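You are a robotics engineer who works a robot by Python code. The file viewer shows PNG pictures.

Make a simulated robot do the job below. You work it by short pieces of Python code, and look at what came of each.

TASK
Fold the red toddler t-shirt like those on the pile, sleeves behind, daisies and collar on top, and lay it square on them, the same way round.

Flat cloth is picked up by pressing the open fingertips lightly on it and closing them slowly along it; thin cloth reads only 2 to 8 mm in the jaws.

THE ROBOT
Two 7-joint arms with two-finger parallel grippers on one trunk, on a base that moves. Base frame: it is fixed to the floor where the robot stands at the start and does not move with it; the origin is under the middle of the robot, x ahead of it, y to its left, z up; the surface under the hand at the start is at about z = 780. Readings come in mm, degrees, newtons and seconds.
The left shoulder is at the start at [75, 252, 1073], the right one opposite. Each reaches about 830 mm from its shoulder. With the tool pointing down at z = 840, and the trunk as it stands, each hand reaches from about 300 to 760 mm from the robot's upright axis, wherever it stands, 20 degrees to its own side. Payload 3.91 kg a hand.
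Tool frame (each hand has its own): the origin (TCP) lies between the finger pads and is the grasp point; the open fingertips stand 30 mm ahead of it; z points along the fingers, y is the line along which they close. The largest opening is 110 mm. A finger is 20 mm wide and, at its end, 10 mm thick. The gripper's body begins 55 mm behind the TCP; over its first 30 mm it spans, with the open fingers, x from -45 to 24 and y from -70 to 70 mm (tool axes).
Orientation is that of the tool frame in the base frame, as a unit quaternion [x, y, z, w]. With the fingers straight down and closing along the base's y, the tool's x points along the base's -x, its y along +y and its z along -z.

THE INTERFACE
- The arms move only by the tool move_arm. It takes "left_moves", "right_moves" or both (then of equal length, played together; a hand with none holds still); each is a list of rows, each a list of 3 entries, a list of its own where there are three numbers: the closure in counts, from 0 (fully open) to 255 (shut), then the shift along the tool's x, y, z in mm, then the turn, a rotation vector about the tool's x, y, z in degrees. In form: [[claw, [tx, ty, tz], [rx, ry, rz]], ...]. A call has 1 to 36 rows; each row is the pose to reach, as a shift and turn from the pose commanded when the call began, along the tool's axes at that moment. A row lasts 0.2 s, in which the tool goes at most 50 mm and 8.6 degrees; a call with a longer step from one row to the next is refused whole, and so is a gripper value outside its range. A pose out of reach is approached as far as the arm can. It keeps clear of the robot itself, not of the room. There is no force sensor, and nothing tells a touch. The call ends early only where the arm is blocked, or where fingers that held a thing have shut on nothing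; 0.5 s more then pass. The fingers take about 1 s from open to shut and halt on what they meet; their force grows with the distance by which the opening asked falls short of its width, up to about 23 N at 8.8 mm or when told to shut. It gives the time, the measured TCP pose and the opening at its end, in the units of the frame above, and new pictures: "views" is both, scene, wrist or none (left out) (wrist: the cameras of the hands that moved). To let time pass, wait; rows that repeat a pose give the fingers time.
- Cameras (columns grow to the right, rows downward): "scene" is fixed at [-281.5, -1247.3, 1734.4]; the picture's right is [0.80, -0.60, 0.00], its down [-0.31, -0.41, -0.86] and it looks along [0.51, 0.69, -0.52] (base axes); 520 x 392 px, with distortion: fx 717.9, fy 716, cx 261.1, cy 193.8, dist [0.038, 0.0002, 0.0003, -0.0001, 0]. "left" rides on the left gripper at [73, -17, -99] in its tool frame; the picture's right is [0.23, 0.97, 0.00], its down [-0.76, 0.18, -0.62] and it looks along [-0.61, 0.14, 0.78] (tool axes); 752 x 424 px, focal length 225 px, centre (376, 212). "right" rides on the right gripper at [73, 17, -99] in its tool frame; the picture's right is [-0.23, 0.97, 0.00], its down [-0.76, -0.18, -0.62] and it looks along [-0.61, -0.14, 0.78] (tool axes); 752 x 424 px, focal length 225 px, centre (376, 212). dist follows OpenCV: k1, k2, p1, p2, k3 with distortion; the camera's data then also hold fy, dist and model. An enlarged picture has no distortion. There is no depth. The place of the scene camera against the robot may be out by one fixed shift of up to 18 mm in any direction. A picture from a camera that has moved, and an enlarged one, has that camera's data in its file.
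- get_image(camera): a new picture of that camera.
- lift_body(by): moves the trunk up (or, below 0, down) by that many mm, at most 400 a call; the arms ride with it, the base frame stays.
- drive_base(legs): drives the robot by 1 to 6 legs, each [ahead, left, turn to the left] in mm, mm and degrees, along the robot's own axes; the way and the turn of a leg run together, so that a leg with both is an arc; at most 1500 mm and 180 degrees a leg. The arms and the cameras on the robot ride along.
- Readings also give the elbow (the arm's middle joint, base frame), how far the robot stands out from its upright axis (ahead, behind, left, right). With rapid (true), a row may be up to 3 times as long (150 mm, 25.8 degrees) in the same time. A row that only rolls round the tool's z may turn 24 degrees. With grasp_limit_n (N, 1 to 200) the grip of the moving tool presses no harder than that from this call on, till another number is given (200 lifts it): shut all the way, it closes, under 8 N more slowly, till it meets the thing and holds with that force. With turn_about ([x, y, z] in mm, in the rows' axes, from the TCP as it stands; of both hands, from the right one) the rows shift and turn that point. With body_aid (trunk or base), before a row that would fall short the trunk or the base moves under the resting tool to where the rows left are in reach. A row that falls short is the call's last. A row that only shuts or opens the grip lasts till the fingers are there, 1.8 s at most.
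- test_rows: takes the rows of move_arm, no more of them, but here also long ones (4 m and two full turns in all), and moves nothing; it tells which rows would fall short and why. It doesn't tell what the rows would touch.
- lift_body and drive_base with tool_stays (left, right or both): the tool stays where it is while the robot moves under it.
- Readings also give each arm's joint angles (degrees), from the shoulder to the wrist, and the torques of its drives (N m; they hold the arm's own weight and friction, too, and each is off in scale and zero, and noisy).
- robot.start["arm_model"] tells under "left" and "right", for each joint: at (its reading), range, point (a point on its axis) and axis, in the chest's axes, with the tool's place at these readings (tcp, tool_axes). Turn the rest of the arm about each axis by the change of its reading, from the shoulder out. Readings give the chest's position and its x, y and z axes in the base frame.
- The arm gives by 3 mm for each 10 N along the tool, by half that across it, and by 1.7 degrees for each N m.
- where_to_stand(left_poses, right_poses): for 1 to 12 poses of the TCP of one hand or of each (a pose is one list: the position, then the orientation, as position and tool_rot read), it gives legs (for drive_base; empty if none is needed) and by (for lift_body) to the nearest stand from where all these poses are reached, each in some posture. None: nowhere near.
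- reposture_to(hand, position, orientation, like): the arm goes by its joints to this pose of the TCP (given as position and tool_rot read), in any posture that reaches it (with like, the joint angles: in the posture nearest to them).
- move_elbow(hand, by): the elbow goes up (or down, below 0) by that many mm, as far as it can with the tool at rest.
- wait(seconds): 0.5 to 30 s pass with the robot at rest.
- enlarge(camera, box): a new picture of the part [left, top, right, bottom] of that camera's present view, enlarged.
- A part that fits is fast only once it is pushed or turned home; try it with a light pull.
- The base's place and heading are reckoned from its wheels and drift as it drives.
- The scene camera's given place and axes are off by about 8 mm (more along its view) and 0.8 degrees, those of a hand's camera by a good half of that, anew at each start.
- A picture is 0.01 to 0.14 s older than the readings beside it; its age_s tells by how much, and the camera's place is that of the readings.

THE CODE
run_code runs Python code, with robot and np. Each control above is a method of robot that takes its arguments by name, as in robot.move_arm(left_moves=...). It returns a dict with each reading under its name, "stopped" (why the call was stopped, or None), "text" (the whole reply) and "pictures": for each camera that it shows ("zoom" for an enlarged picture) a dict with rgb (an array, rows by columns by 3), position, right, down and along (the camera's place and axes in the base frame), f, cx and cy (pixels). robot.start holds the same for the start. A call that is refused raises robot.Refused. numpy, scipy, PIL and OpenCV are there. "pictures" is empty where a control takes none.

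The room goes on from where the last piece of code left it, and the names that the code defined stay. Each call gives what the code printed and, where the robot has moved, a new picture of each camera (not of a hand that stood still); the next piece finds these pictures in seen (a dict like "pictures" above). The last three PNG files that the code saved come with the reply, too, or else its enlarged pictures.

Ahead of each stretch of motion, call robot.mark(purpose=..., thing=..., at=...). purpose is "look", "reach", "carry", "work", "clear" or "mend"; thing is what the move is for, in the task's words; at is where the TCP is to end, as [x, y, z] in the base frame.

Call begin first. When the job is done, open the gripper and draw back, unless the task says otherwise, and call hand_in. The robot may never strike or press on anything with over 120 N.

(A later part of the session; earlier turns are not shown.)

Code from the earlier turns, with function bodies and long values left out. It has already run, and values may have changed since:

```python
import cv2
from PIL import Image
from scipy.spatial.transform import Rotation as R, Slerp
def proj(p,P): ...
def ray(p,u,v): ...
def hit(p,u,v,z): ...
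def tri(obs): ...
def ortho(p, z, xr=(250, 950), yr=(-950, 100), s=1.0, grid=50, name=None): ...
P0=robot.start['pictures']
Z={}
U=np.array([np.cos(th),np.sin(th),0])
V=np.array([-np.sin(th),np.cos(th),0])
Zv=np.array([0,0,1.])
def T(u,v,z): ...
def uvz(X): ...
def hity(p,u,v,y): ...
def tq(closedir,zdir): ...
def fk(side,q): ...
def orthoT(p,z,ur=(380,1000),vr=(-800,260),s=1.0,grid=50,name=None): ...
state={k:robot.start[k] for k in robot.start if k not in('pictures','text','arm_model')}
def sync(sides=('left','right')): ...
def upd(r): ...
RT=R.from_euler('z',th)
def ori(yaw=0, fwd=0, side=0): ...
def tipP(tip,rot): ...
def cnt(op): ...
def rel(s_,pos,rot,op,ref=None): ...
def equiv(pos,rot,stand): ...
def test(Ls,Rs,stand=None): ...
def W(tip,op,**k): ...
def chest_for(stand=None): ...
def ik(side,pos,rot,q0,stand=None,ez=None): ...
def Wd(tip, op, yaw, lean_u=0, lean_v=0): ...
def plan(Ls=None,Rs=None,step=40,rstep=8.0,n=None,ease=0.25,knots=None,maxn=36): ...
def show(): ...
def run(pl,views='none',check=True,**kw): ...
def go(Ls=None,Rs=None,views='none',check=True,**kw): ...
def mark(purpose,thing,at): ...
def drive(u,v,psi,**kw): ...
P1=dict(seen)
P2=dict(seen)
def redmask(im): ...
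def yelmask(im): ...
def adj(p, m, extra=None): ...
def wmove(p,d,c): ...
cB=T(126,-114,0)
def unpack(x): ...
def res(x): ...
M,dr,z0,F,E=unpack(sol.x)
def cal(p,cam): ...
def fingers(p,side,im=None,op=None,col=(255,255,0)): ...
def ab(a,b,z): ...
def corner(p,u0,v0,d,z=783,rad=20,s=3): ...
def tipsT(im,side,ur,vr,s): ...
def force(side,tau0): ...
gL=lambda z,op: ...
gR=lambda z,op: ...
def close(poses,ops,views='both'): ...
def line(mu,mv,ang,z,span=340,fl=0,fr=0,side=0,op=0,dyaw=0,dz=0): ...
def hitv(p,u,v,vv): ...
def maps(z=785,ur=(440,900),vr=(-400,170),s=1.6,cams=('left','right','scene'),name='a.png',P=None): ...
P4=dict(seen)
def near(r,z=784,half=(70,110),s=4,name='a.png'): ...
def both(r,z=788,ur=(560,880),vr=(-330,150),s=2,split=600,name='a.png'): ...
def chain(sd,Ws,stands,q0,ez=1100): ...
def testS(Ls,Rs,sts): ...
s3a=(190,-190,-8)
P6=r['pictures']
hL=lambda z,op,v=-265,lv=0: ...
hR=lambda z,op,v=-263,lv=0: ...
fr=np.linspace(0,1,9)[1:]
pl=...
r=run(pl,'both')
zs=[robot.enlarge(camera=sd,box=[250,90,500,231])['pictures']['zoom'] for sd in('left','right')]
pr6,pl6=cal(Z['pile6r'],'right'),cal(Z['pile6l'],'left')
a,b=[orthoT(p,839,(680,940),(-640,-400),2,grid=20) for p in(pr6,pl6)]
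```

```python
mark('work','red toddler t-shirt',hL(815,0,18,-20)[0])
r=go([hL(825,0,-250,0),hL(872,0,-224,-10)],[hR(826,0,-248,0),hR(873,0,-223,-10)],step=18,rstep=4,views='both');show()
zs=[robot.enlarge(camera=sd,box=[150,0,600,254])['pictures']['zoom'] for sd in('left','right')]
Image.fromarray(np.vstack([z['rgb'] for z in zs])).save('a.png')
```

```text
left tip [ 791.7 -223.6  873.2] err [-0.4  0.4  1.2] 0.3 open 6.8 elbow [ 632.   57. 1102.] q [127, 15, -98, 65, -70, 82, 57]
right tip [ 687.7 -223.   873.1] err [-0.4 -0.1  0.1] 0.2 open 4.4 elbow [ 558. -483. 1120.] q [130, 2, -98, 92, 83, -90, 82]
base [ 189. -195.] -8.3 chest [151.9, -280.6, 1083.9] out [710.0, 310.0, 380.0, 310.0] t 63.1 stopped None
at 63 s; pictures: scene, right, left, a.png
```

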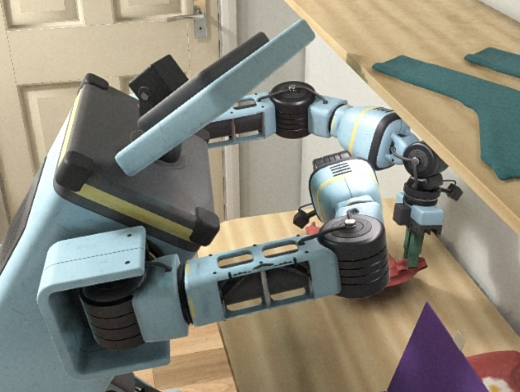

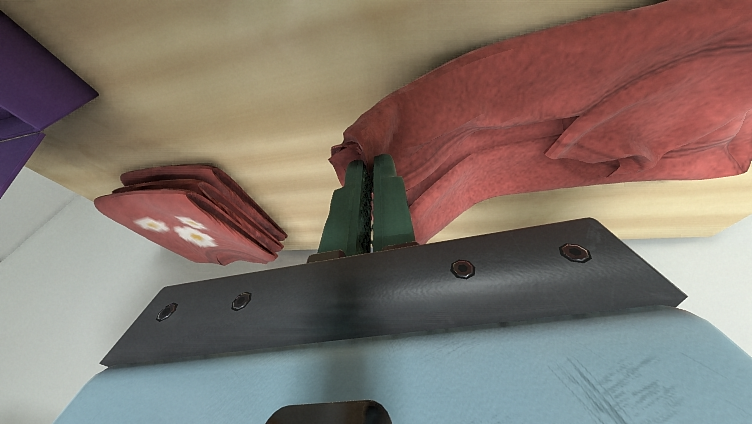

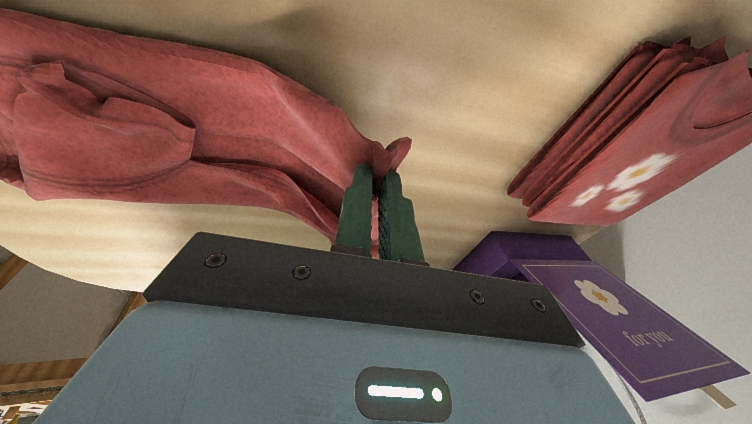

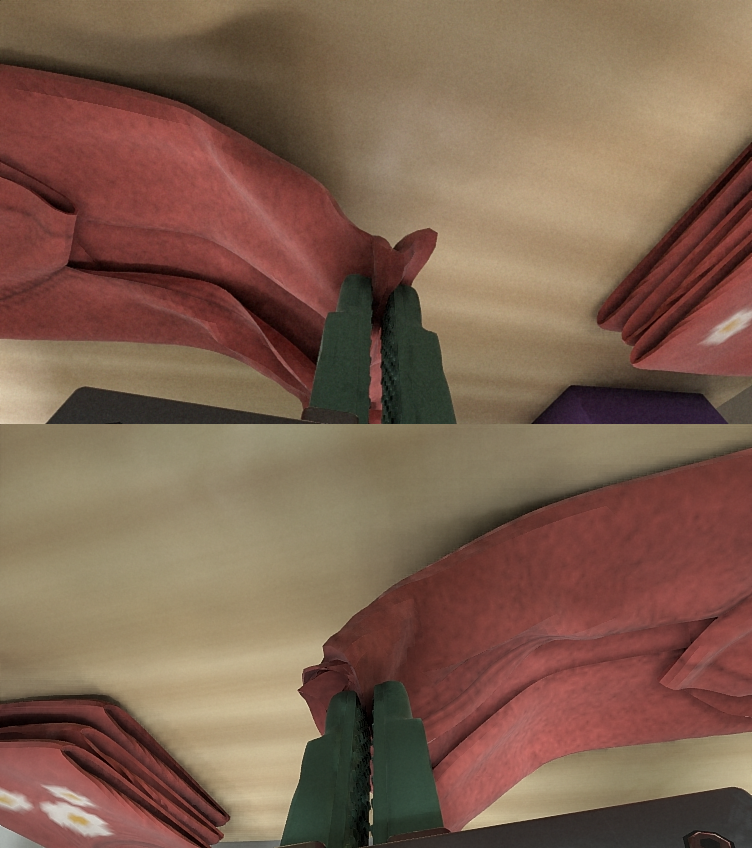

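```python
go([hL(905,0,-224,-10)],[hR(906,0,-223,-10)],n=3)
r=drive(189,-195+170,-8.3);show()
def fresh(): return {'pictures':{sd:robot.get_image(camera=sd)['pictures'][sd] for sd in('left','right')}}
r=fresh()
a,b=[tipsT(orthoT(cal(r['pictures'][sd],sd),787,(620,860),(-260,180),2,grid=20),sd,(620,860),(-260,180),2) for sd in('left','right')]
Image.fromarray(np.vstack([a,b])).save('a.png')
```

```text
left tip [789.4 -45.8 904.9] err [0. 0. 0.] 0.0 open 6.8 elbow [ 627.  232. 1120.] q [129, 15, -97, 64, -69, 85, 57]
right tip [685.4 -45.5 906.1] err [0. 0. 0.] 0.0 open 4.4 elbow [ 554. -307. 1138.] q [132, 2, -95, 92, 86, -92, 81]
base [184. -18.] -7.8 chest [216.0, -116.6, 1087.6] out [710.0, 310.0, 380.0, 310.0] t 66.1 stopped None
at 66 s; pictures: scene, right, left, a.png
```

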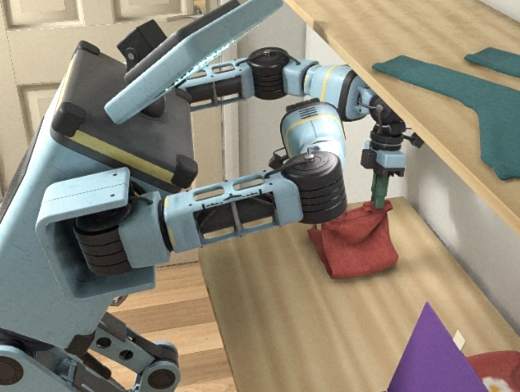

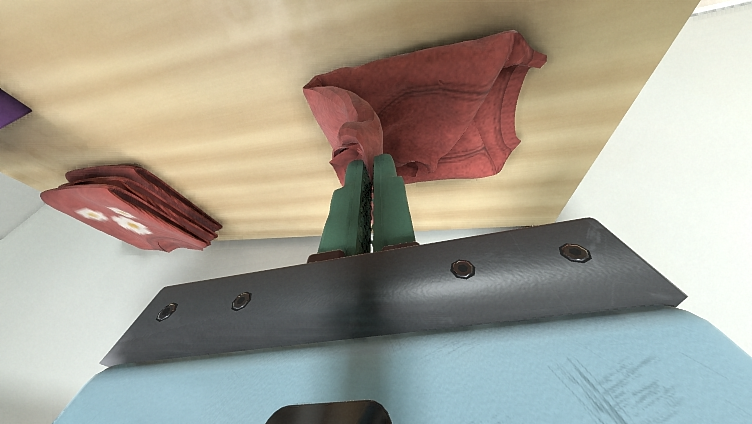

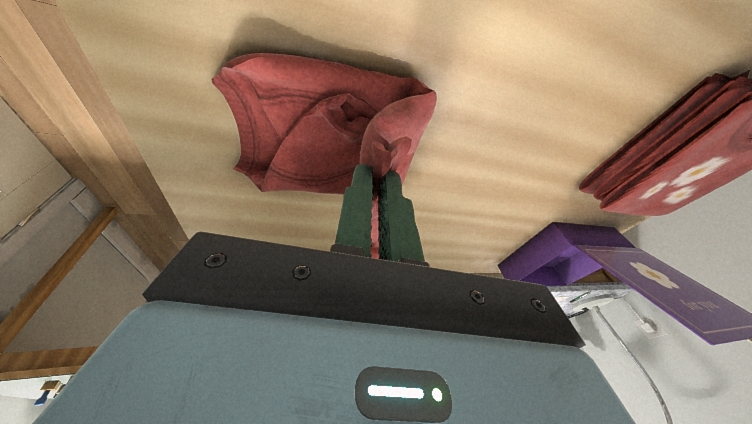

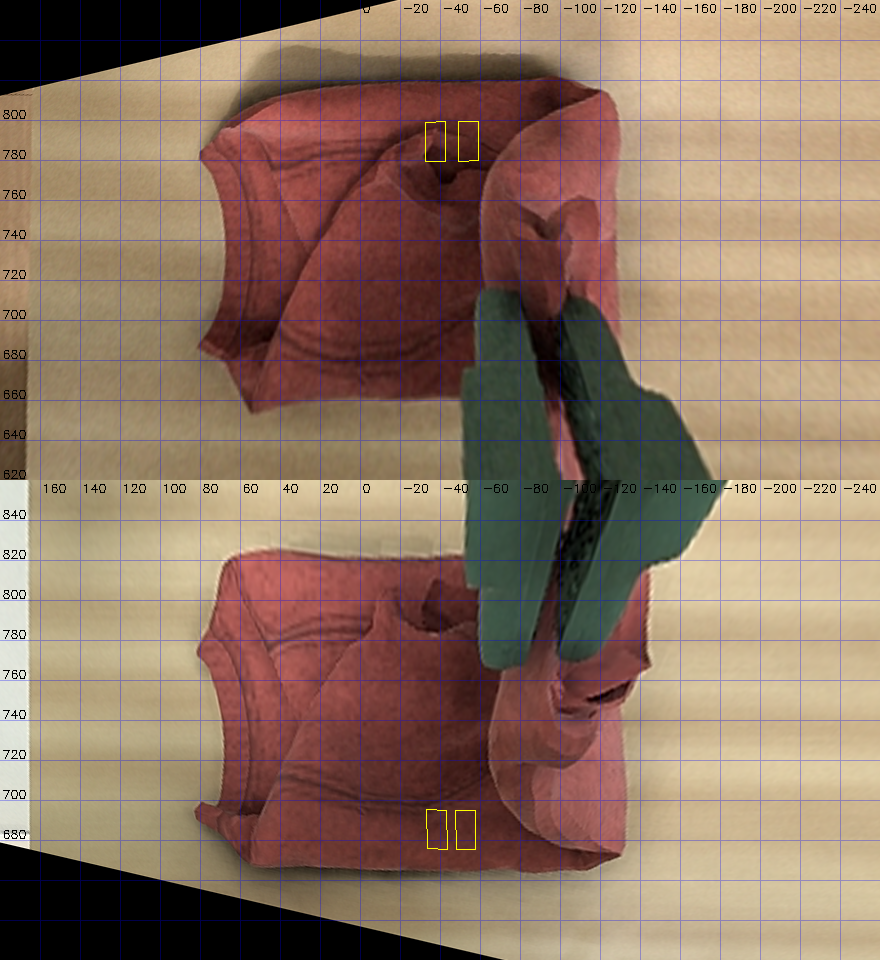

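```python
hL=lambda z,op,v=-265,lv=0:Wd((792,v,z),op,180,-8,lv)
hR=lambda z,op,v=-263,lv=0:Wd((689,v,z),op,0,14,lv)
r=go([hL(868,0,-12,-13),hL(816,0,14,-15)],[hR(868,0,-12,-13),hR(816,0,14,-15)],step=16,rstep=4,views='both');show()
def two(r,z=795,ur=(620,860),vr=(-200,140),s=2.5,name='a.png'):
    ims=[tipsT(orthoT(cal(r['pictures'][sd],sd),z,ur,vr,s,grid=20),sd,ur,vr,s) for sd in('left','right') if sd in r['pictures']]
    Image.fromarray(np.vstack(ims)).save(name)
two(r)
z=robot.enlarge(camera='scene',box=[290,190,420,288])['pictures']['zoom'];Image.fromarray(z['rgb']).save('c.png')
```

```text
left tip [792.3  12.6 816.2] err [ 0.4 -1.6  0.3] 0.5 open 6.6 elbow [ 621.  297. 1069.] q [121, 26, -98, 73, -73, 75, 51]
right tip [688.9  12.3 815.6] err [-0.1 -1.8 -0.4] 0.3 open 4.4 elbow [ 557. -225. 1087.] q [124, -12, -103, 77, 80, -90, 82]
base [189. -18.] -8.0 chest [215.4, -118.3, 1087.2] out [710.0, 310.0, 440.0, 320.0] t 68.6 stopped None
at 69 s; pictures: scene, right, left, a.png, c.png
```

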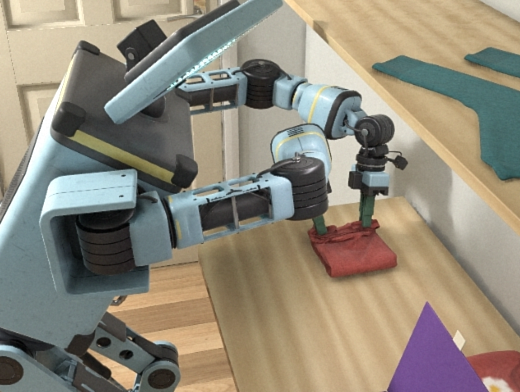

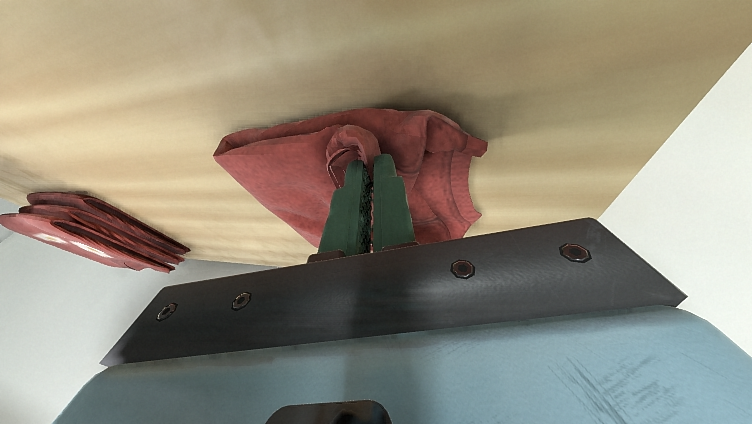

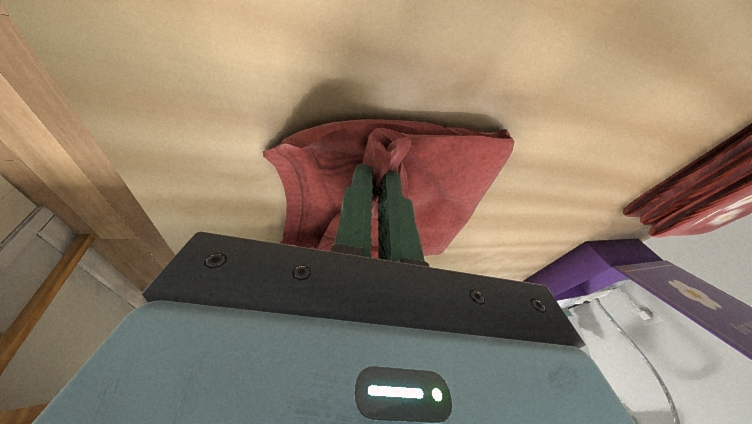

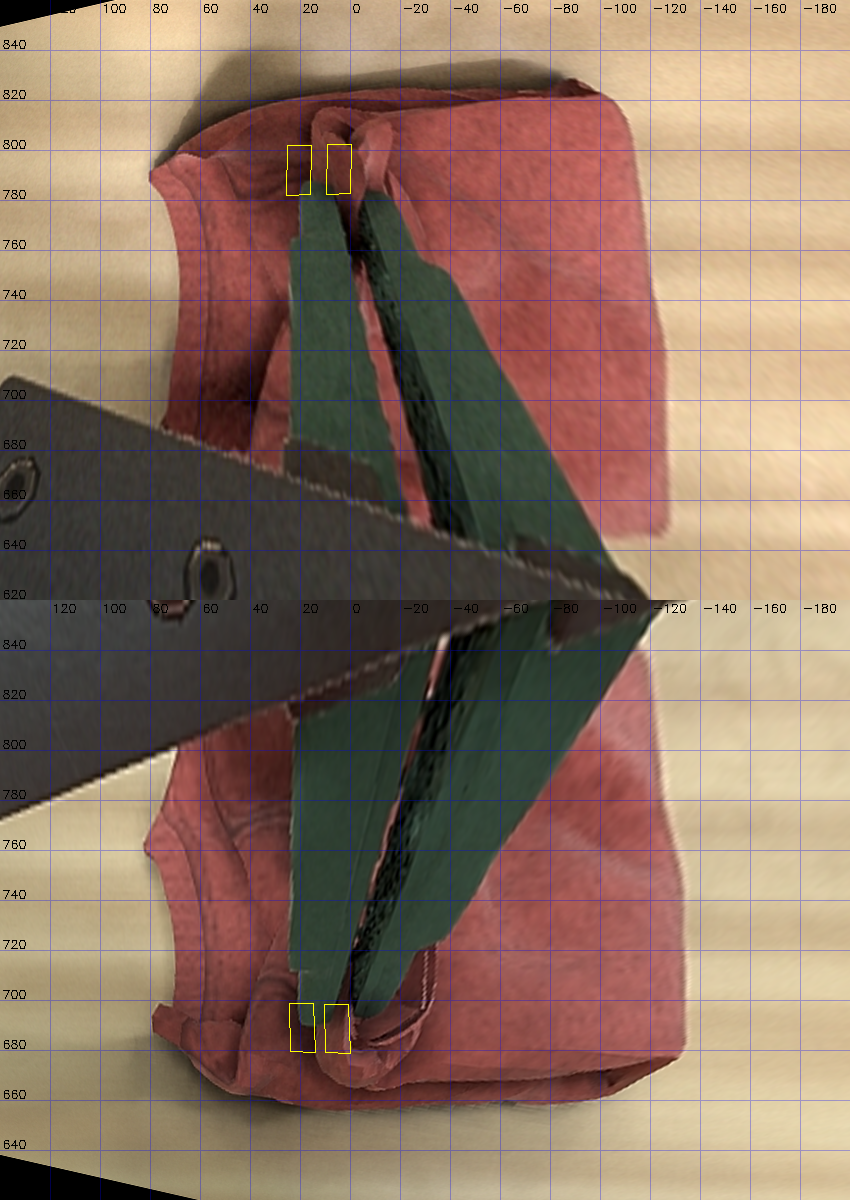

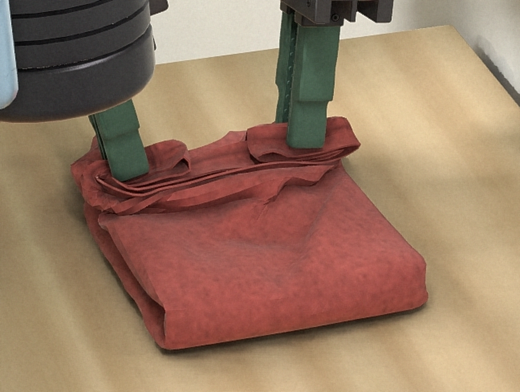

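```python
mark('clear','red toddler t-shirt',hL(824,70,16,-8)[0])
r=go([hL(819,30,15,-13),hL(824,76,16,-6)],[hR(819,30,15,-13),hR(824,76,16,-6)],knots=[2,3],n=5,ease=0,views='both');show()
z=robot.enlarge(camera='scene',box=[290,190,420,288])['pictures']['zoom'];Image.fromarray(z['rgb']).save('c.png')
zs=[robot.enlarge(camera=sd,box=[200,70,560,273])['pictures']['zoom'] for sd in('left','right')]
Image.fromarray(np.vstack([z['rgb'] for z in zs])).save('a.png')
```

```text
left tip [792.4  14.5 824.4] err [ 0.3 -1.4  0.5] 0.4 open 75.7 elbow [ 626.  272. 1084.] q [124, 22, -101, 70, -75, 81, 54]
right tip [688.3  14.6 823.7] err [-0.6 -1.3 -0.3] 0.3 open 76.0 elbow [ 561. -258. 1086.] q [124, -6, -100, 83, 79, -84, 83]
base [189. -18.] -8.0 chest [215.5, -118.1, 1087.2] out [710.0, 310.0, 420.0, 310.0] t 71.0 stopped None
at 71 s; pictures: scene, right, left, c.png, a.png
```

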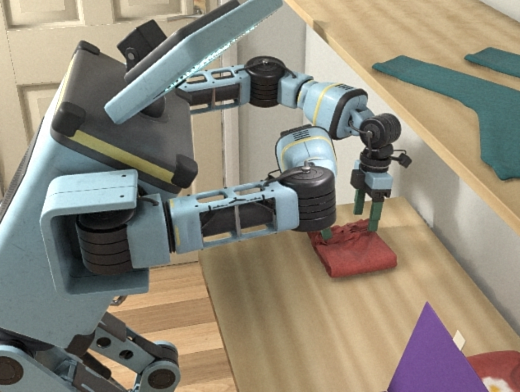

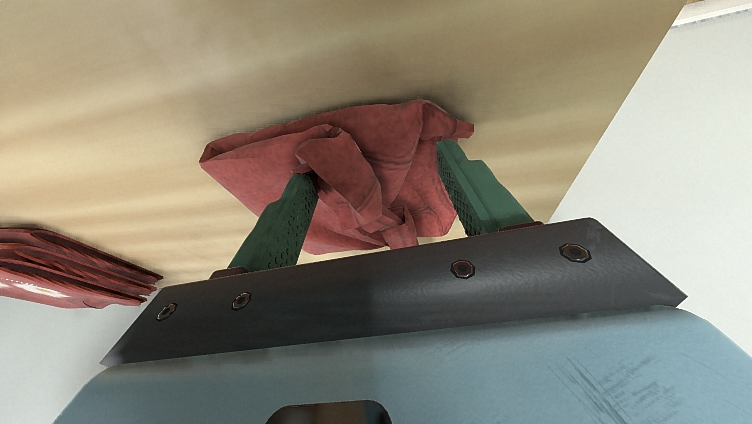

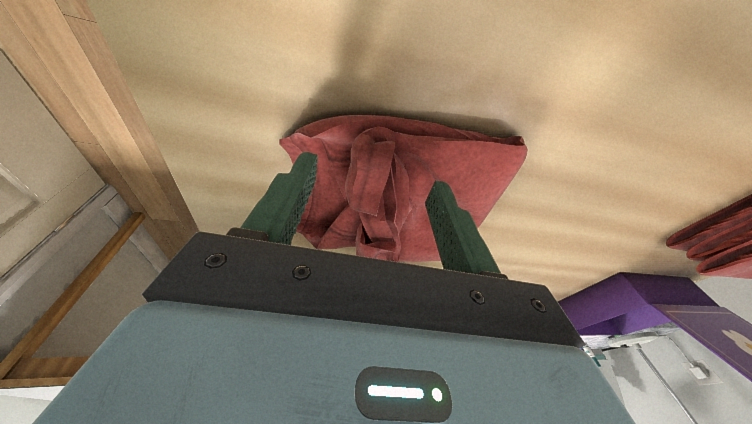

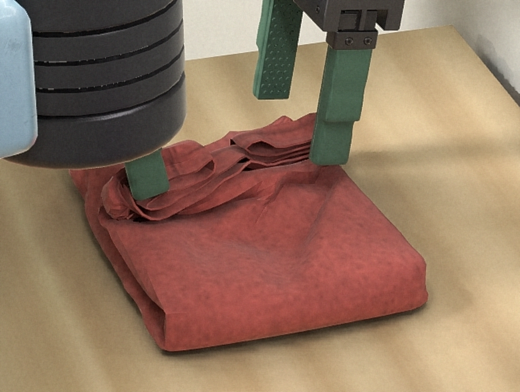

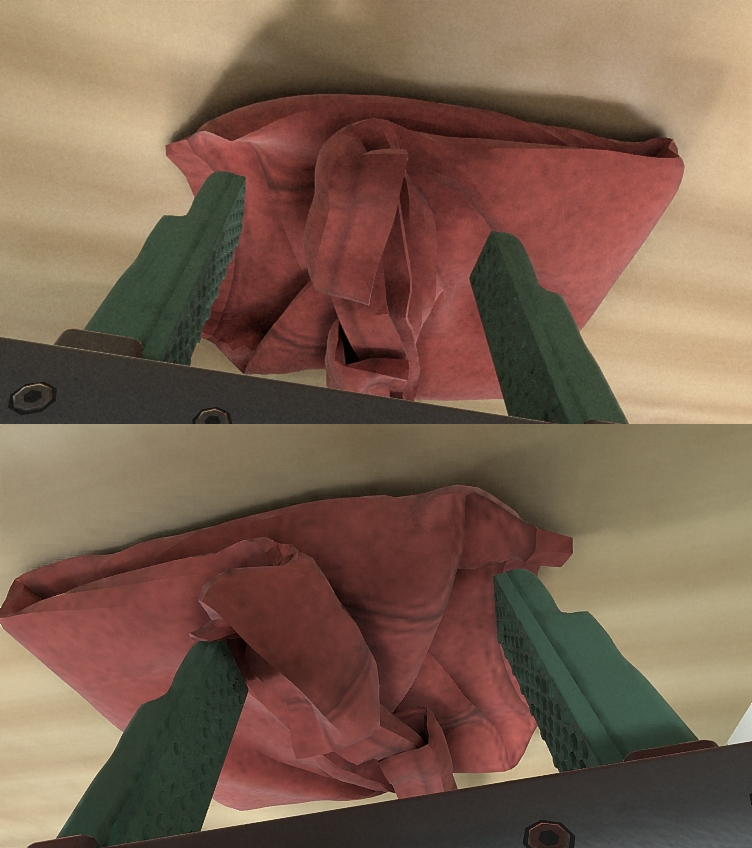

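```python
import os,glob
fs=sorted(glob.glob('**/*.png',recursive=True));print([f for f in fs if f[0].isdigit()][50:75])
f=[f for f in fs if 'right' in f and f[0].isdigit()][-1];print(f,Image.open(f).info)
print(os.getcwd(),os.listdir('.')[:8])
```

```text
[]
Traceback (most recent call last):
  File "code46", line 4, in <module>
    f=[f for f in fs if 'right' in f and f[0].isdigit()][-1];print(f,Image.open(f).info)
      ~~~~~~~~~~~~~~~~~~~~~~~~~~~~~~~~~~~~~~~~~~~~~~~~~~^^^^
IndexError: list index out of range
at 71 s; pictures: none, as the robot has not moved
```

```python
def wallmap(p,s=0.45,vr=(-1000,500),zr=(700,1400),uw=962):
    zs_=np.arange(zr[1],zr[0],-1/s);vs=np.arange(vr[1],vr[0],-1/s);Vv,Zz=np.meshgrid(vs,zs_)
    P=uw*U+Vv[...,None]*V+Zz[...,None]*Zv;uv,d=proj(p,P);uv[d<=0]=-10
    im=cv2.remap(np.ascontiguousarray(p['rgb']),uv[...,0].astype('f4'),uv[...,1].astype('f4'),cv2.INTER_LINEAR)
    for z in range(800,1400,100): cv2.putText(im,str(z),(2,int((zr[1]-z)*s)),0,0.35,(0,0,255),1)
    for v in range(-900,500,200): cv2.putText(im,str(v),(int((vr[1]-v)*s),10),0,0.35,(0,0,255),1)
    return im
cand=[(P0['left'],'left'),(P0['right'],'right'),(P1['right'],'right'),(P2['right'],'right'),(P4['left'],'left'),(P4['right'],'right')]
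ims=[wallmap(cal(p,c)) for p,c in cand]
Image.fromarray(np.vstack([np.hstack(ims[i:i+2]) for i in(0,2,4)])).save('a.png')
r6,l6=cal(P6['right'],'right'),cal(P6['left'],'left')
print('lid TL',uvz(tri([(cal(P2['right'],'right'),133,324),(cal(P0['scene'],'scene'),427,302),(l6,624,402)])[0]).round())
print('lid TL',uvz(tri([(cal(P2['right'],'right'),133,324),(cal(P0['right'],'right'),195,268)])[0]).round())
print('lid TR',uvz(tri([(cal(P2['right'],'right'),0,366),(cal(P0['right'],'right'),-3,248)])[0]).round())
print('hinge',uvz(tri([(cal(P2['right'],'right'),150,135),(l6,516,260)])[0]).round())
```

```text
lid TL [ 680. -494. 1018.]
lid TL [ 676. -490. 1018.]
lid TR [ 667. -676. 1020.]
hinge [ 632. -498.  843.]
at 71 s; pictures: a.png
```

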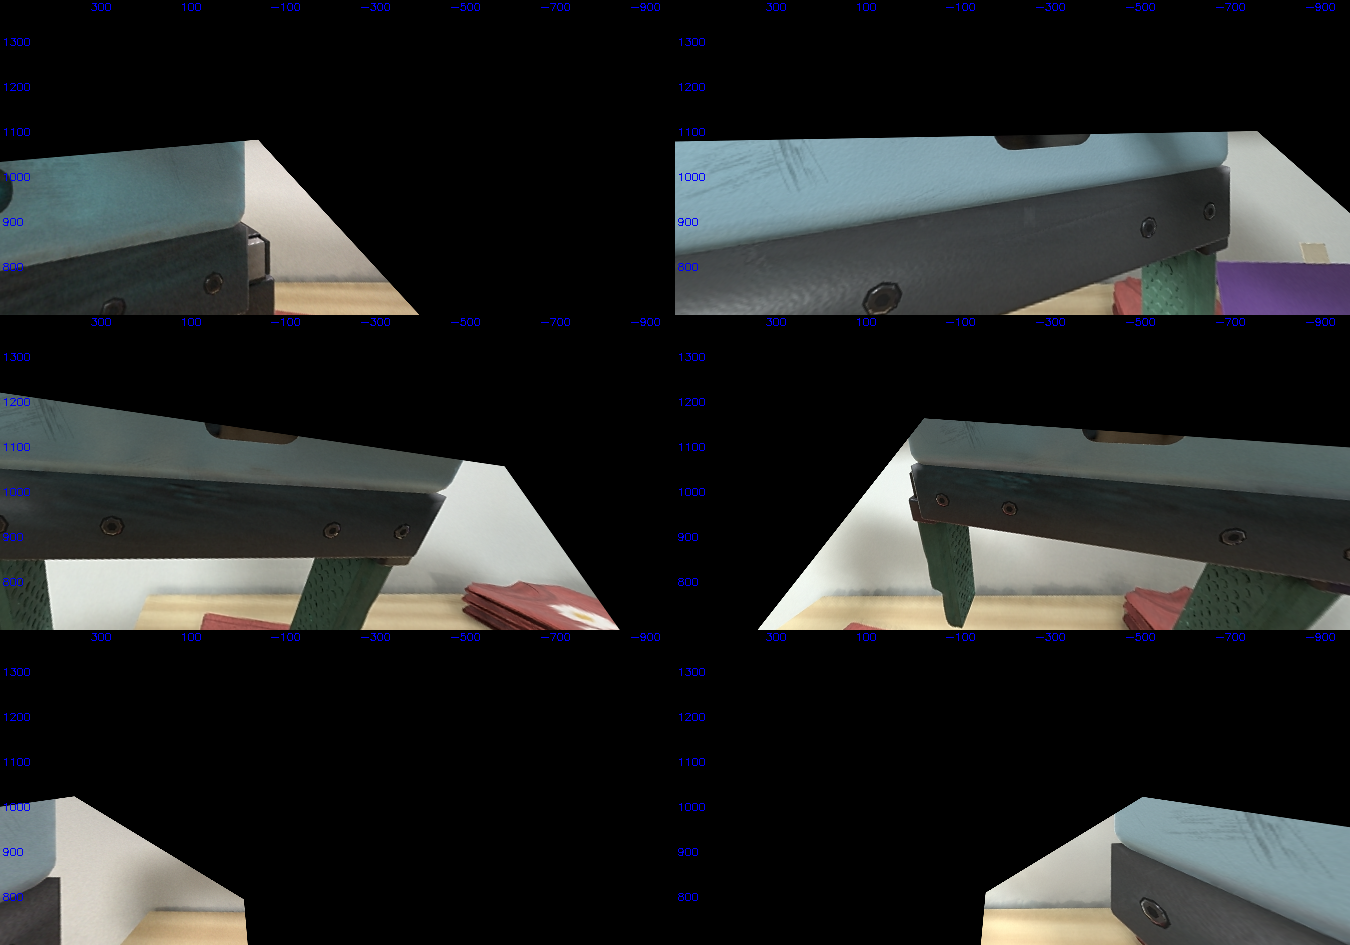

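```python
def Wf(tip,op,yaw,out,beta):
    # closing along v (yaw 0/180); 'out': lean about the closing axis (fingers toward +u), then beta: fingers toward +v
    r=RT*R.from_euler('x',beta,degrees=True)*R.from_euler('y',-out,degrees=True)*RT.inv()*ori(yaw)
    return (tipP(tip,r),r,op)
fL=lambda v,z,op,b,u=790:Wf((u,v,z),op,180,-8,b)
fR=lambda v,z,op,b,u=692:Wf((u,v,z),op,0,14,b)
sync()
mark('reach','red toddler t-shirt',fL(-115,797,40,40)[0])
go([fL(18,858,76,-2,792),fL(30,885,50,28)],[fR(18,858,76,-2,689),fR(30,885,50,28)],step=25,rstep=6)
P7a=fresh()['pictures']
r=drive(190,-188,-8);show()
r=fresh();P7=r['pictures'];two(r,z=796)
z=robot.enlarge(camera='scene',box=[290,190,420,288])['pictures']['zoom'];Image.fromarray(z['rgb']).save('c.png')
two({'pictures':P7a},z=796,name='b.png')
```

```text
left tip [ 790.9 -141.2  884.9] err [0. 0. 0.] 0.0 open 50.7 elbow [ 620.  -16. 1124.] q [131, 2, -113, 52, -78, 107, 55]
right tip [ 693.1 -141.7  885.6] err [0. 0. 0.] 0.0 open 51.3 elbow [ 551. -539. 1059.] q [117, 12, -87, 99, 77, -63, 84]
base [ 183. -197.] -7.4 chest [149.9, -278.8, 1089.5] out [720.0, 310.0, 320.0, 350.0] t 75.8 stopped None
at 76 s; pictures: scene, right, left, a.png, c.png, b.png
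```

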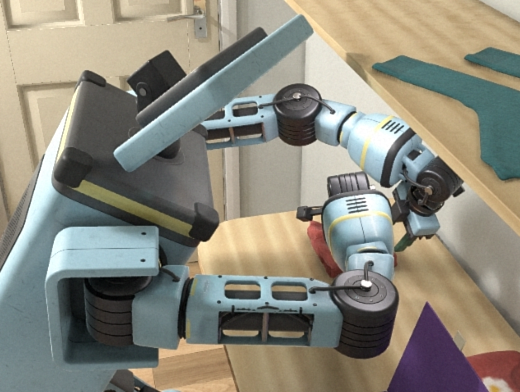

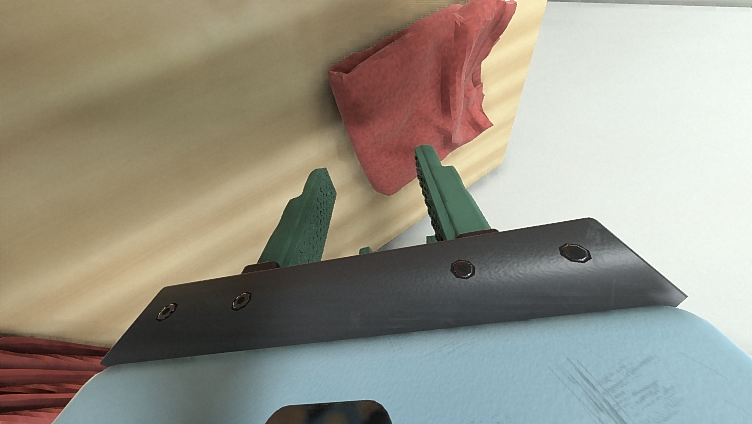

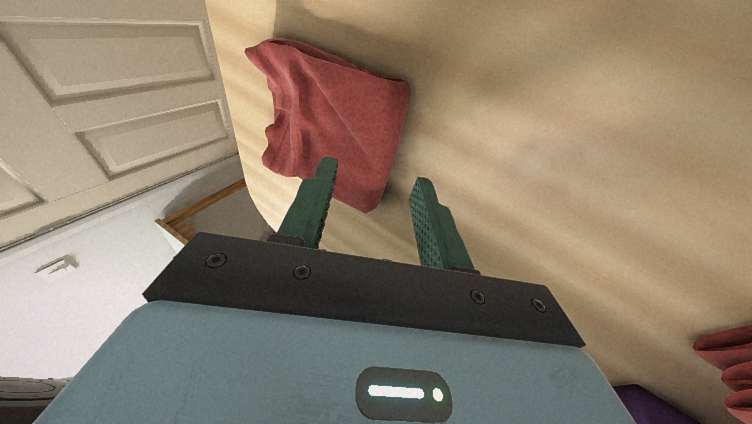

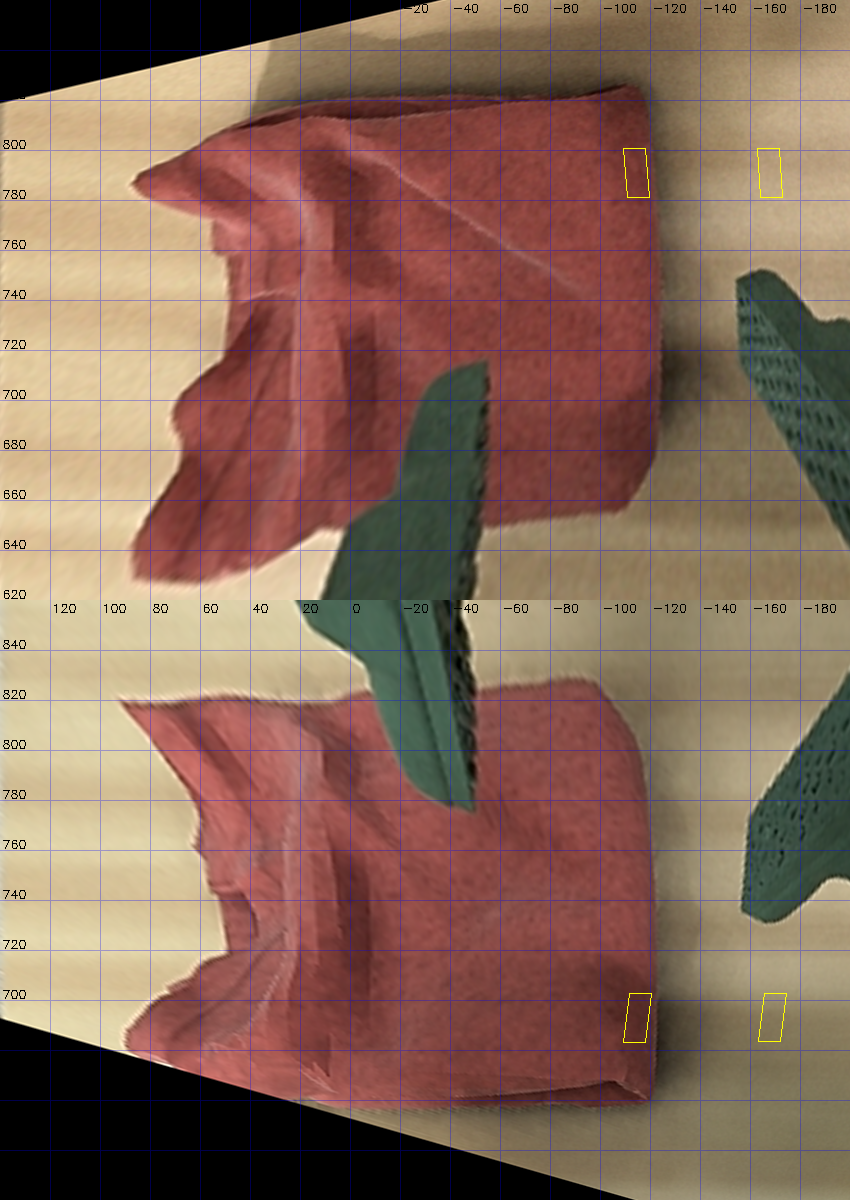

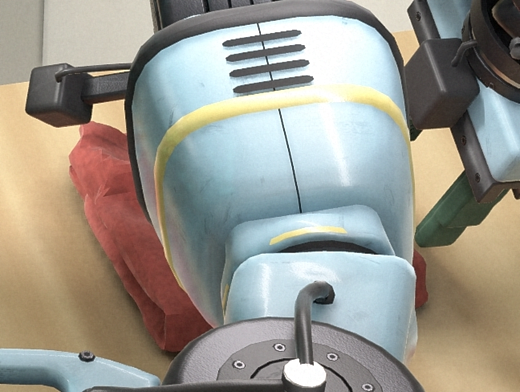

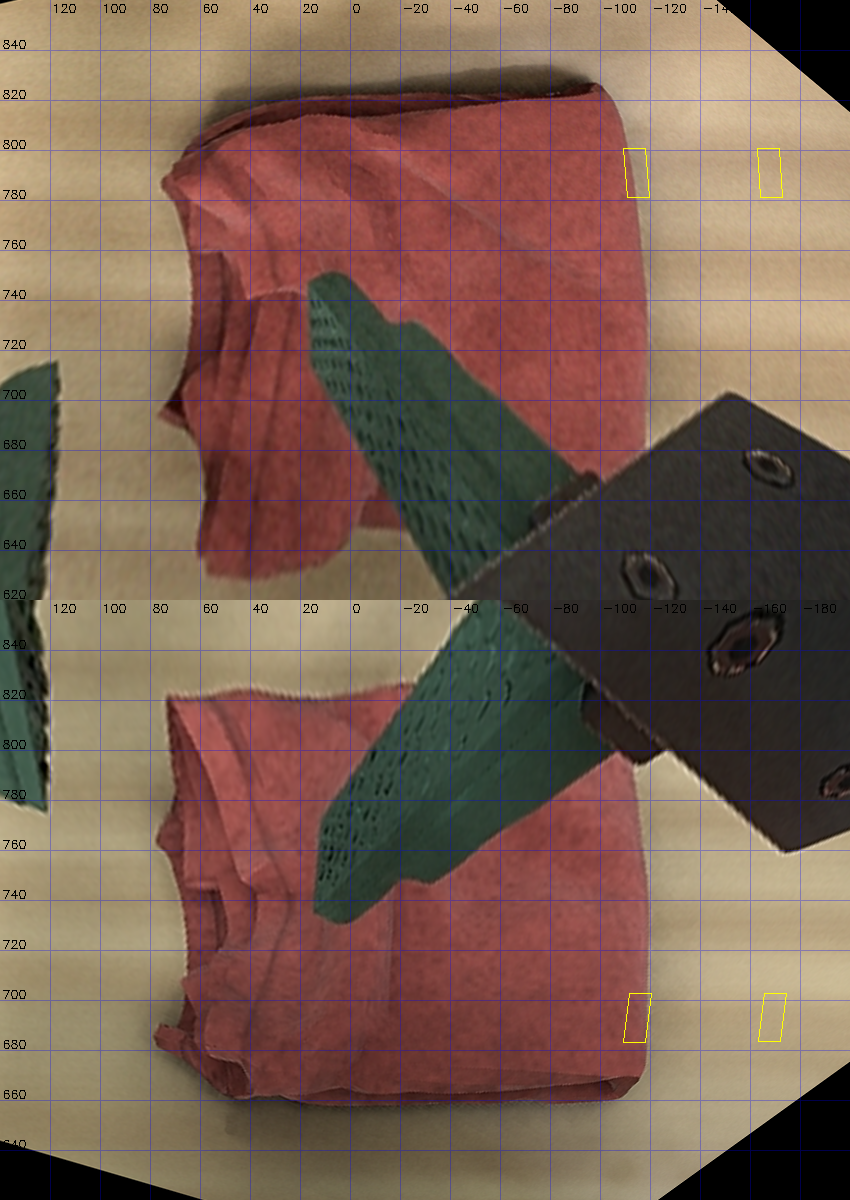

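```python
BETA=43
def scoop(side,vl,zl,w,op=None,b=BETA):
    # vl: v of the lower finger's inner tip edge; zl: clearance of that finger over the table
    cb,sb=np.cos(np.radians(b)),np.sin(np.radians(b))
    z0_={'left':780.3+1.1,'right':781.7+1.9}[side]
    f=fL if side=='left' else fR
    return f(vl+w/2*cb,z0_+zl+(w/2+8)*sb,w if op is None else op,b)
Ls=[scoop('left',-142,18,46),scoop('left',-128,0,46),scoop('left',-111,-0.5,46)]
Rs=[scoop('right',-144,18,46),scoop('right',-130,0,46),scoop('right',-113,-0.5,46)]
mark('reach','red toddler t-shirt',Ls[-1][0])
r=go(Ls,Rs,knots=[4,2,2],n=9,views='both');show()
zs=[robot.enlarge(camera=sd,box=[220,40,540,220])['pictures']['zoom'] for sd in('left','right')]
Image.fromarray(np.vstack([z['rgb'] for z in zs])).save('a.png')
```

```text
left tip [790.  -95.5 802.5] err [ 0.1 -1.3  0.4] 0.2 open 47.8 elbow [ 618.  -36. 1066.] q [122, -2, -122, 46, -86, 107, 55]
right tip [691.6 -98.4 805.2] err [-0.4 -2.   1.1] 0.5 open 48.5 elbow [ 536. -533.  975.] q [103, 12, -88, 95, 66, -45, 84]
base [ 183. -197.] -7.4 chest [148.9, -280.1, 1090.2] out [710.0, 310.0, 320.0, 350.0] t 78.1 stopped None
at 78 s; pictures: scene, right, left, a.png
```

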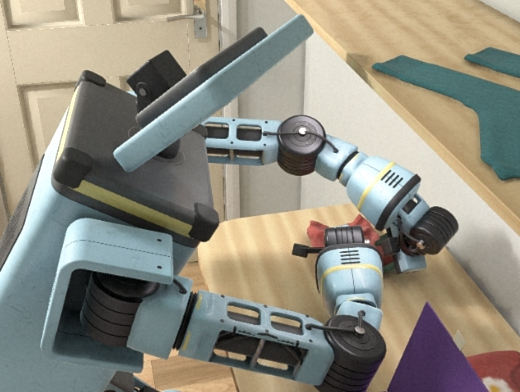

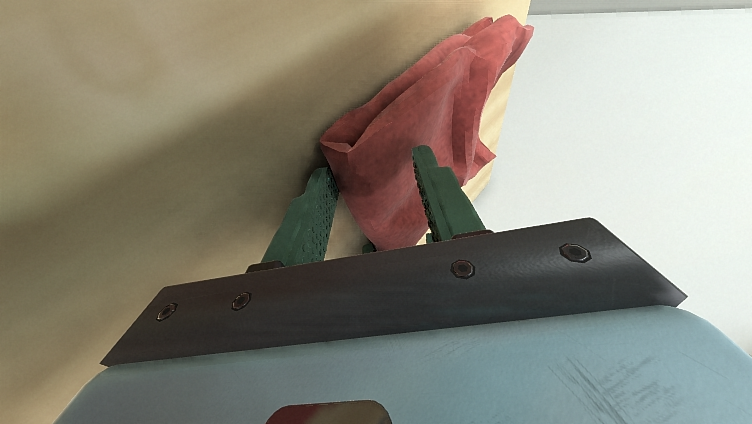

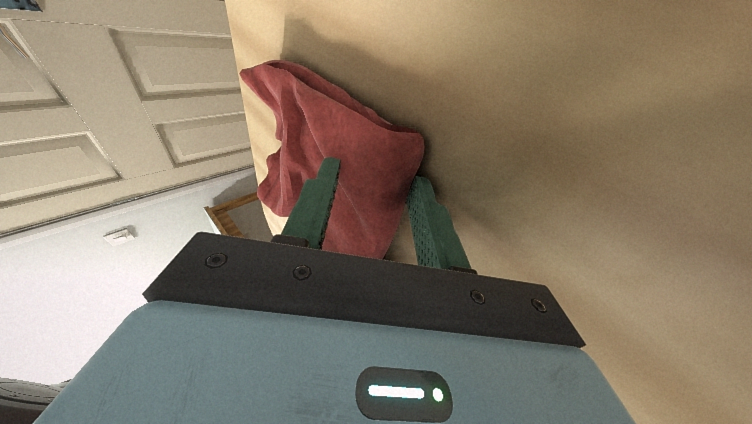

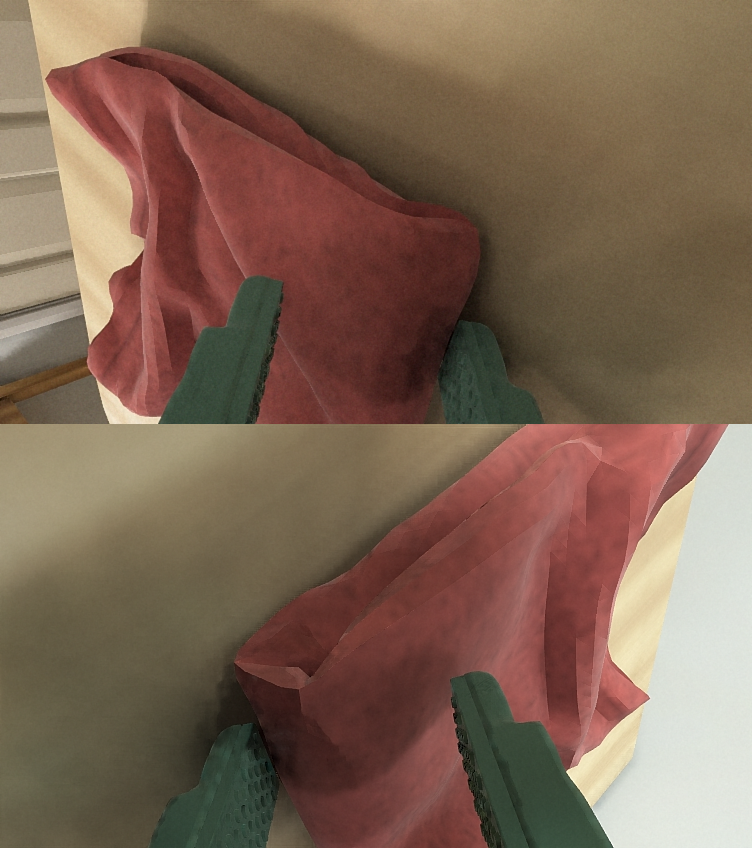

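```python
sync()
mark('work','red toddler t-shirt',scoop('left',-105,0,12)[0])
ws=[41,36,31,26,21,16,11,0,0];pl={'left':[],'right':[]}
for i,w in enumerate(ws):
    f=min(1,(i+1)/7);wg=max(w+2,12)
    pl['left'].append(scoop('left',-112+7*f,0.3+0.1*i,wg,w));pl['right'].append(scoop('right',-115+7*f,0.6+0.1*i,wg,w))
r=run(pl,'both');show()
zs=[robot.enlarge(camera=sd,box=[220,40,540,220])['pictures']['zoom'] for sd in('left','right')]
Image.fromarray(np.vstack([z['rgb'] for z in zs])).save('a.png')
```

```text
left tip [ 790.1 -100.3  792.1] err [0.1 0.3 0. ] 0.2 open 7.7 elbow [ 616.  -44. 1058.] q [120, -4, -122, 44, -86, 107, 55]
right tip [ 692.  -101.7  794.7] err [ 0.1  1.5 -0.1] 1.0 open 8.3 elbow [ 531. -538.  966.] q [101, 13, -88, 95, 66, -43, 82]
base [ 183. -197.] -7.4 chest [149.1, -279.9, 1090.2] out [710.0, 310.0, 310.0, 350.0] t 80.2 stopped None
at 80 s; pictures: scene, right, left, a.png
```

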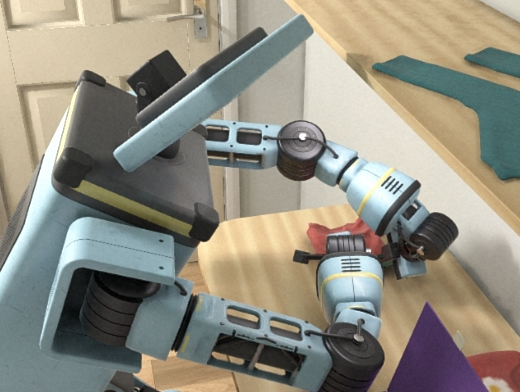

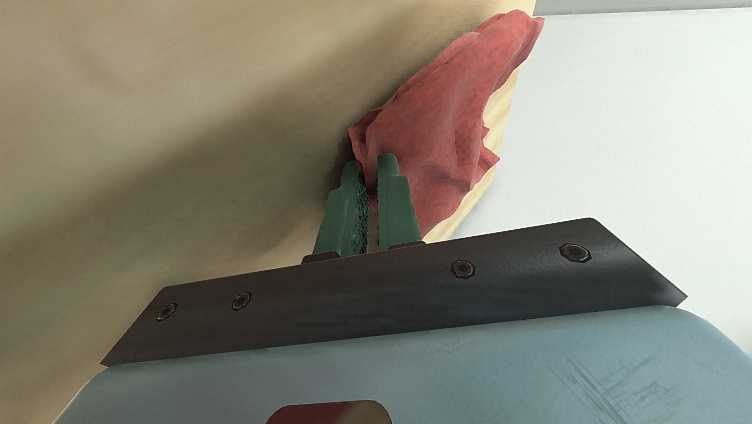

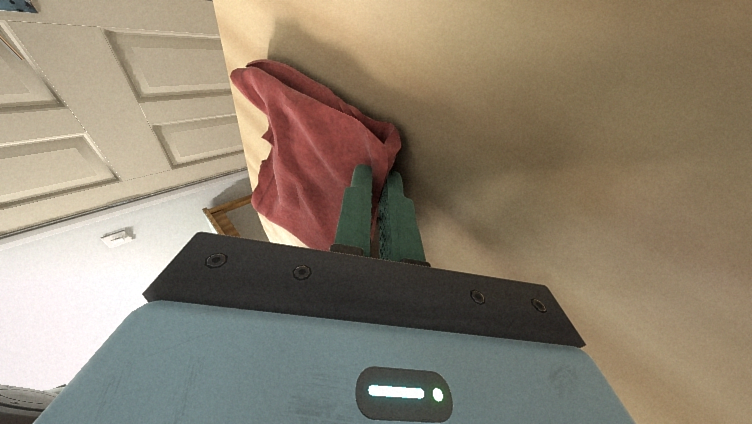

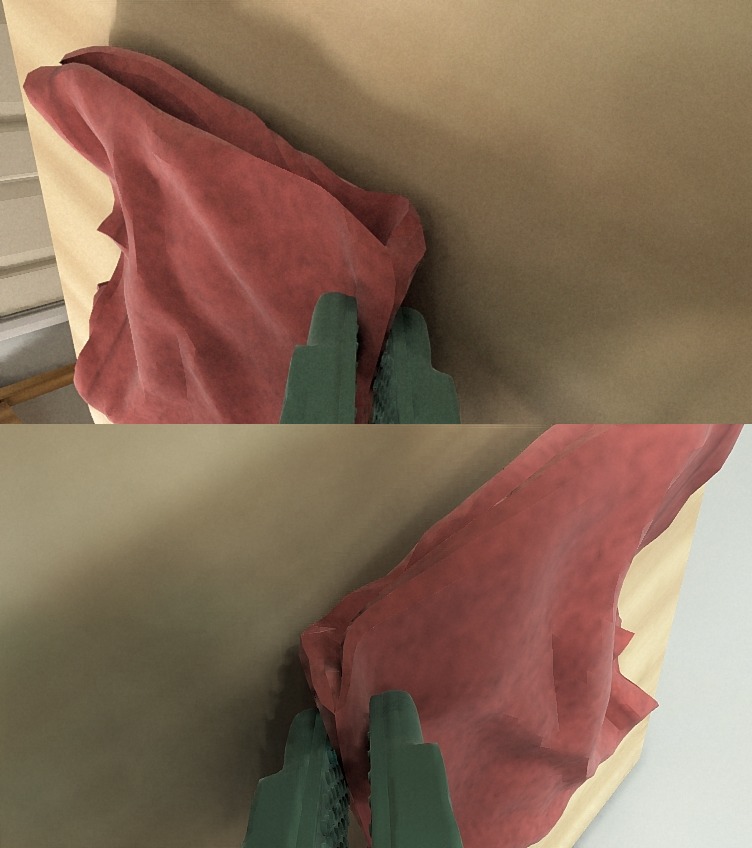

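```python
def pair(mu,mv,z,phi,beta,op=0,span=98,oL=-8,oR=14,dz=2.5):
    out=[]
    for sg,yaw,o_,d in((1,180,oL,0),(-1,0,oR,dz)):
        r=RT*R.from_euler('z',phi,degrees=True)*R.from_euler('x',beta,degrees=True)*R.from_euler('y',-o_,degrees=True)*RT.inv()*ori(yaw)
        out.append((tipP((mu+sg*span/2*np.cos(np.radians(phi)),mv+sg*span/2*np.sin(np.radians(phi)),z+d),r),r,op))
    return out
sync()
wp=[pair(741,-92,845,0,33),pair(741,-100,925,5,8),pair(755,-140,995,38,-20),pair(795,-220,1020,90,-38)]
pl=plan([w[0] for w in wp],[w[1] for w in wp],step=24,rstep=6.5)
print(len(pl['left']),robot.test_rows(**{s_+'_moves':[rel(s_,*w) for w in pl[s_]] for s_ in pl})['text'])
for s_ in pl: print(s_,[uvz(p-190*r.apply([0,0,1])).round().astype(int).tolist() for p,r,_ in pl[s_][1::3]])
chain('left',[w[0] for w in wp],[None]*4,state['left_joint angles'],ez=1150);chain('right',[w[1] for w in wp],[None]*4,state['right_joint angles'],ez=1130)
print('other table',uvz(tri([(cal(P2['left'],'left'),695,262),(cal(P4['right'],'right'),166,289)])[0]).round(),uvz(hit(cal(P2['left'],'left'),695,262,760)).round())
```

```text
23 every row is in reach
left [[821, -235, 979], [822, -177, 1078], [820, -112, 1152], [800, -66, 1190], [767, -32, 1200], [722, -52, 1203], [681, -102, 1198], [661, -140, 1192]]
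right [[639, -234, 977], [641, -183, 1076], [640, -134, 1149], [635, -133, 1185], [628, -151, 1198], [627, -208, 1199], [645, -278, 1195], [664, -322, 1191]]
left None [790. -92. 845.] [137, 1, -137, 59, -63, 94, 54] 0.0 elbow [ 616.  -15. 1150.] wrist [ 821. -211. 1028.]
left None [790. -96. 925.] [135, 23, -104, 70, -72, 98, 59] 0.0 elbow [ 616.  105. 1150.] wrist [ 823. -123. 1141.]
left None [ 794. -110.  995.] [136, 41, -92, 89, -72, 78, 93] 0.0 elbow [ 580.  204. 1150.] wrist [ 772.  -32. 1200.]
left None [ 795. -171. 1020.] [134, 32, -87, 108, -113, 84, 171] 0.0 elbow [ 601.  160. 1150.] wrist [ 661. -140. 1192.]
right None [692. -92. 848.] [132, 3, -111, 94, 86, -36, 93] 0.0 elbow [ 557. -487. 1130.] wrist [ 639. -208. 1027.]
right None [ 692. -104.  928.] [130, -6, -90, 82, 87, -80, 77] 0.0 elbow [ 558. -435. 1130.] wrist [ 642. -138. 1139.]
right None [ 716. -170.  998.] [129, -5, -78, 83, 72, -104, 36] 0.0 elbow [ 558. -438. 1130.] wrist [ 629. -145. 1198.]
right None [ 795. -269. 1022.] [129, 22, -81, 97, 70, -73, -24] 0.0 elbow [ 528. -593. 1130.] wrist [ 664. -322. 1191.]
other table [ 493. -240.  995.] [ 216. -762.  760.]
at 84 s; pictures: scene
```

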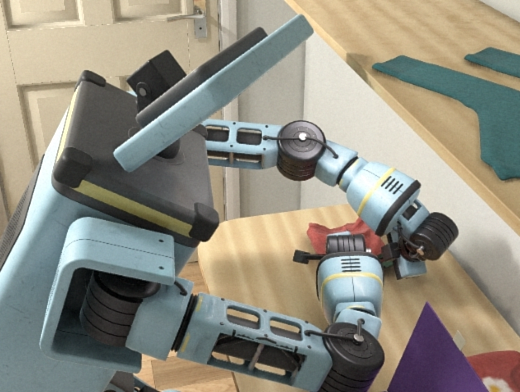

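```python
mark('carry','red toddler t-shirt',pair(745,-528,880,90,10)[0][0])
r=run(pl,'both');show();P8=r['pictures']
l1,l2=wmove(cal(P1['left'],'left'),dr,cB),cal(P2['left'],'left')
print('foot',uvz(hit(l1,533,196,0)).round())
for z in(600,650,700,750): print(z,uvz(hit(l1,709,309,z)).round(),uvz(hit(l2,695,262,z)).round(),uvz(hit(l2,672,258,z)).round())
z=robot.enlarge(camera='scene',box=[290,130,500,340])['pictures']['zoom'];Image.fromarray(z['rgb']).save('c.png')
ims=[wallmap(cal(P8[c],c),s=0.6) for c in('left','right')];Image.fromarray(np.vstack(ims)).save('a.png')
```

```text
left tip [ 794.1 -171.4 1019.8] err [-1.  -0.6 -0.2] 0.4 open 7.0 elbow [ 599.  159. 1162.] q [137, 32, -90, 108, -111, 82, 173]
right tip [ 794.7 -268.  1022.9] err [-0.2  1.1  0.5] 0.3 open 7.5 elbow [ 521. -592. 1164.] q [136, 22, -90, 97, 75, -67, -22]
base [ 183. -197.] -7.4 chest [149.1, -280.0, 1089.7] out [630.0, 310.0, 460.0, 410.0] t 88.8 stopped None
foot [  94. -921.    0.]
600 [  145. -1363.   600.] [   28. -1117.   600.] [   45. -1028.   600.]
650 [  174. -1196.   650.] [   87. -1006.   650.] [ 102. -927.  650.]
700 [  202. -1028.   700.] [ 146. -895.  700.] [ 159. -825.  700.]
750 [ 230. -860.  750.] [ 205. -784.  750.] [ 216. -724.  750.]
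at 89 s; pictures: scene, right, left, c.png, a.png
```

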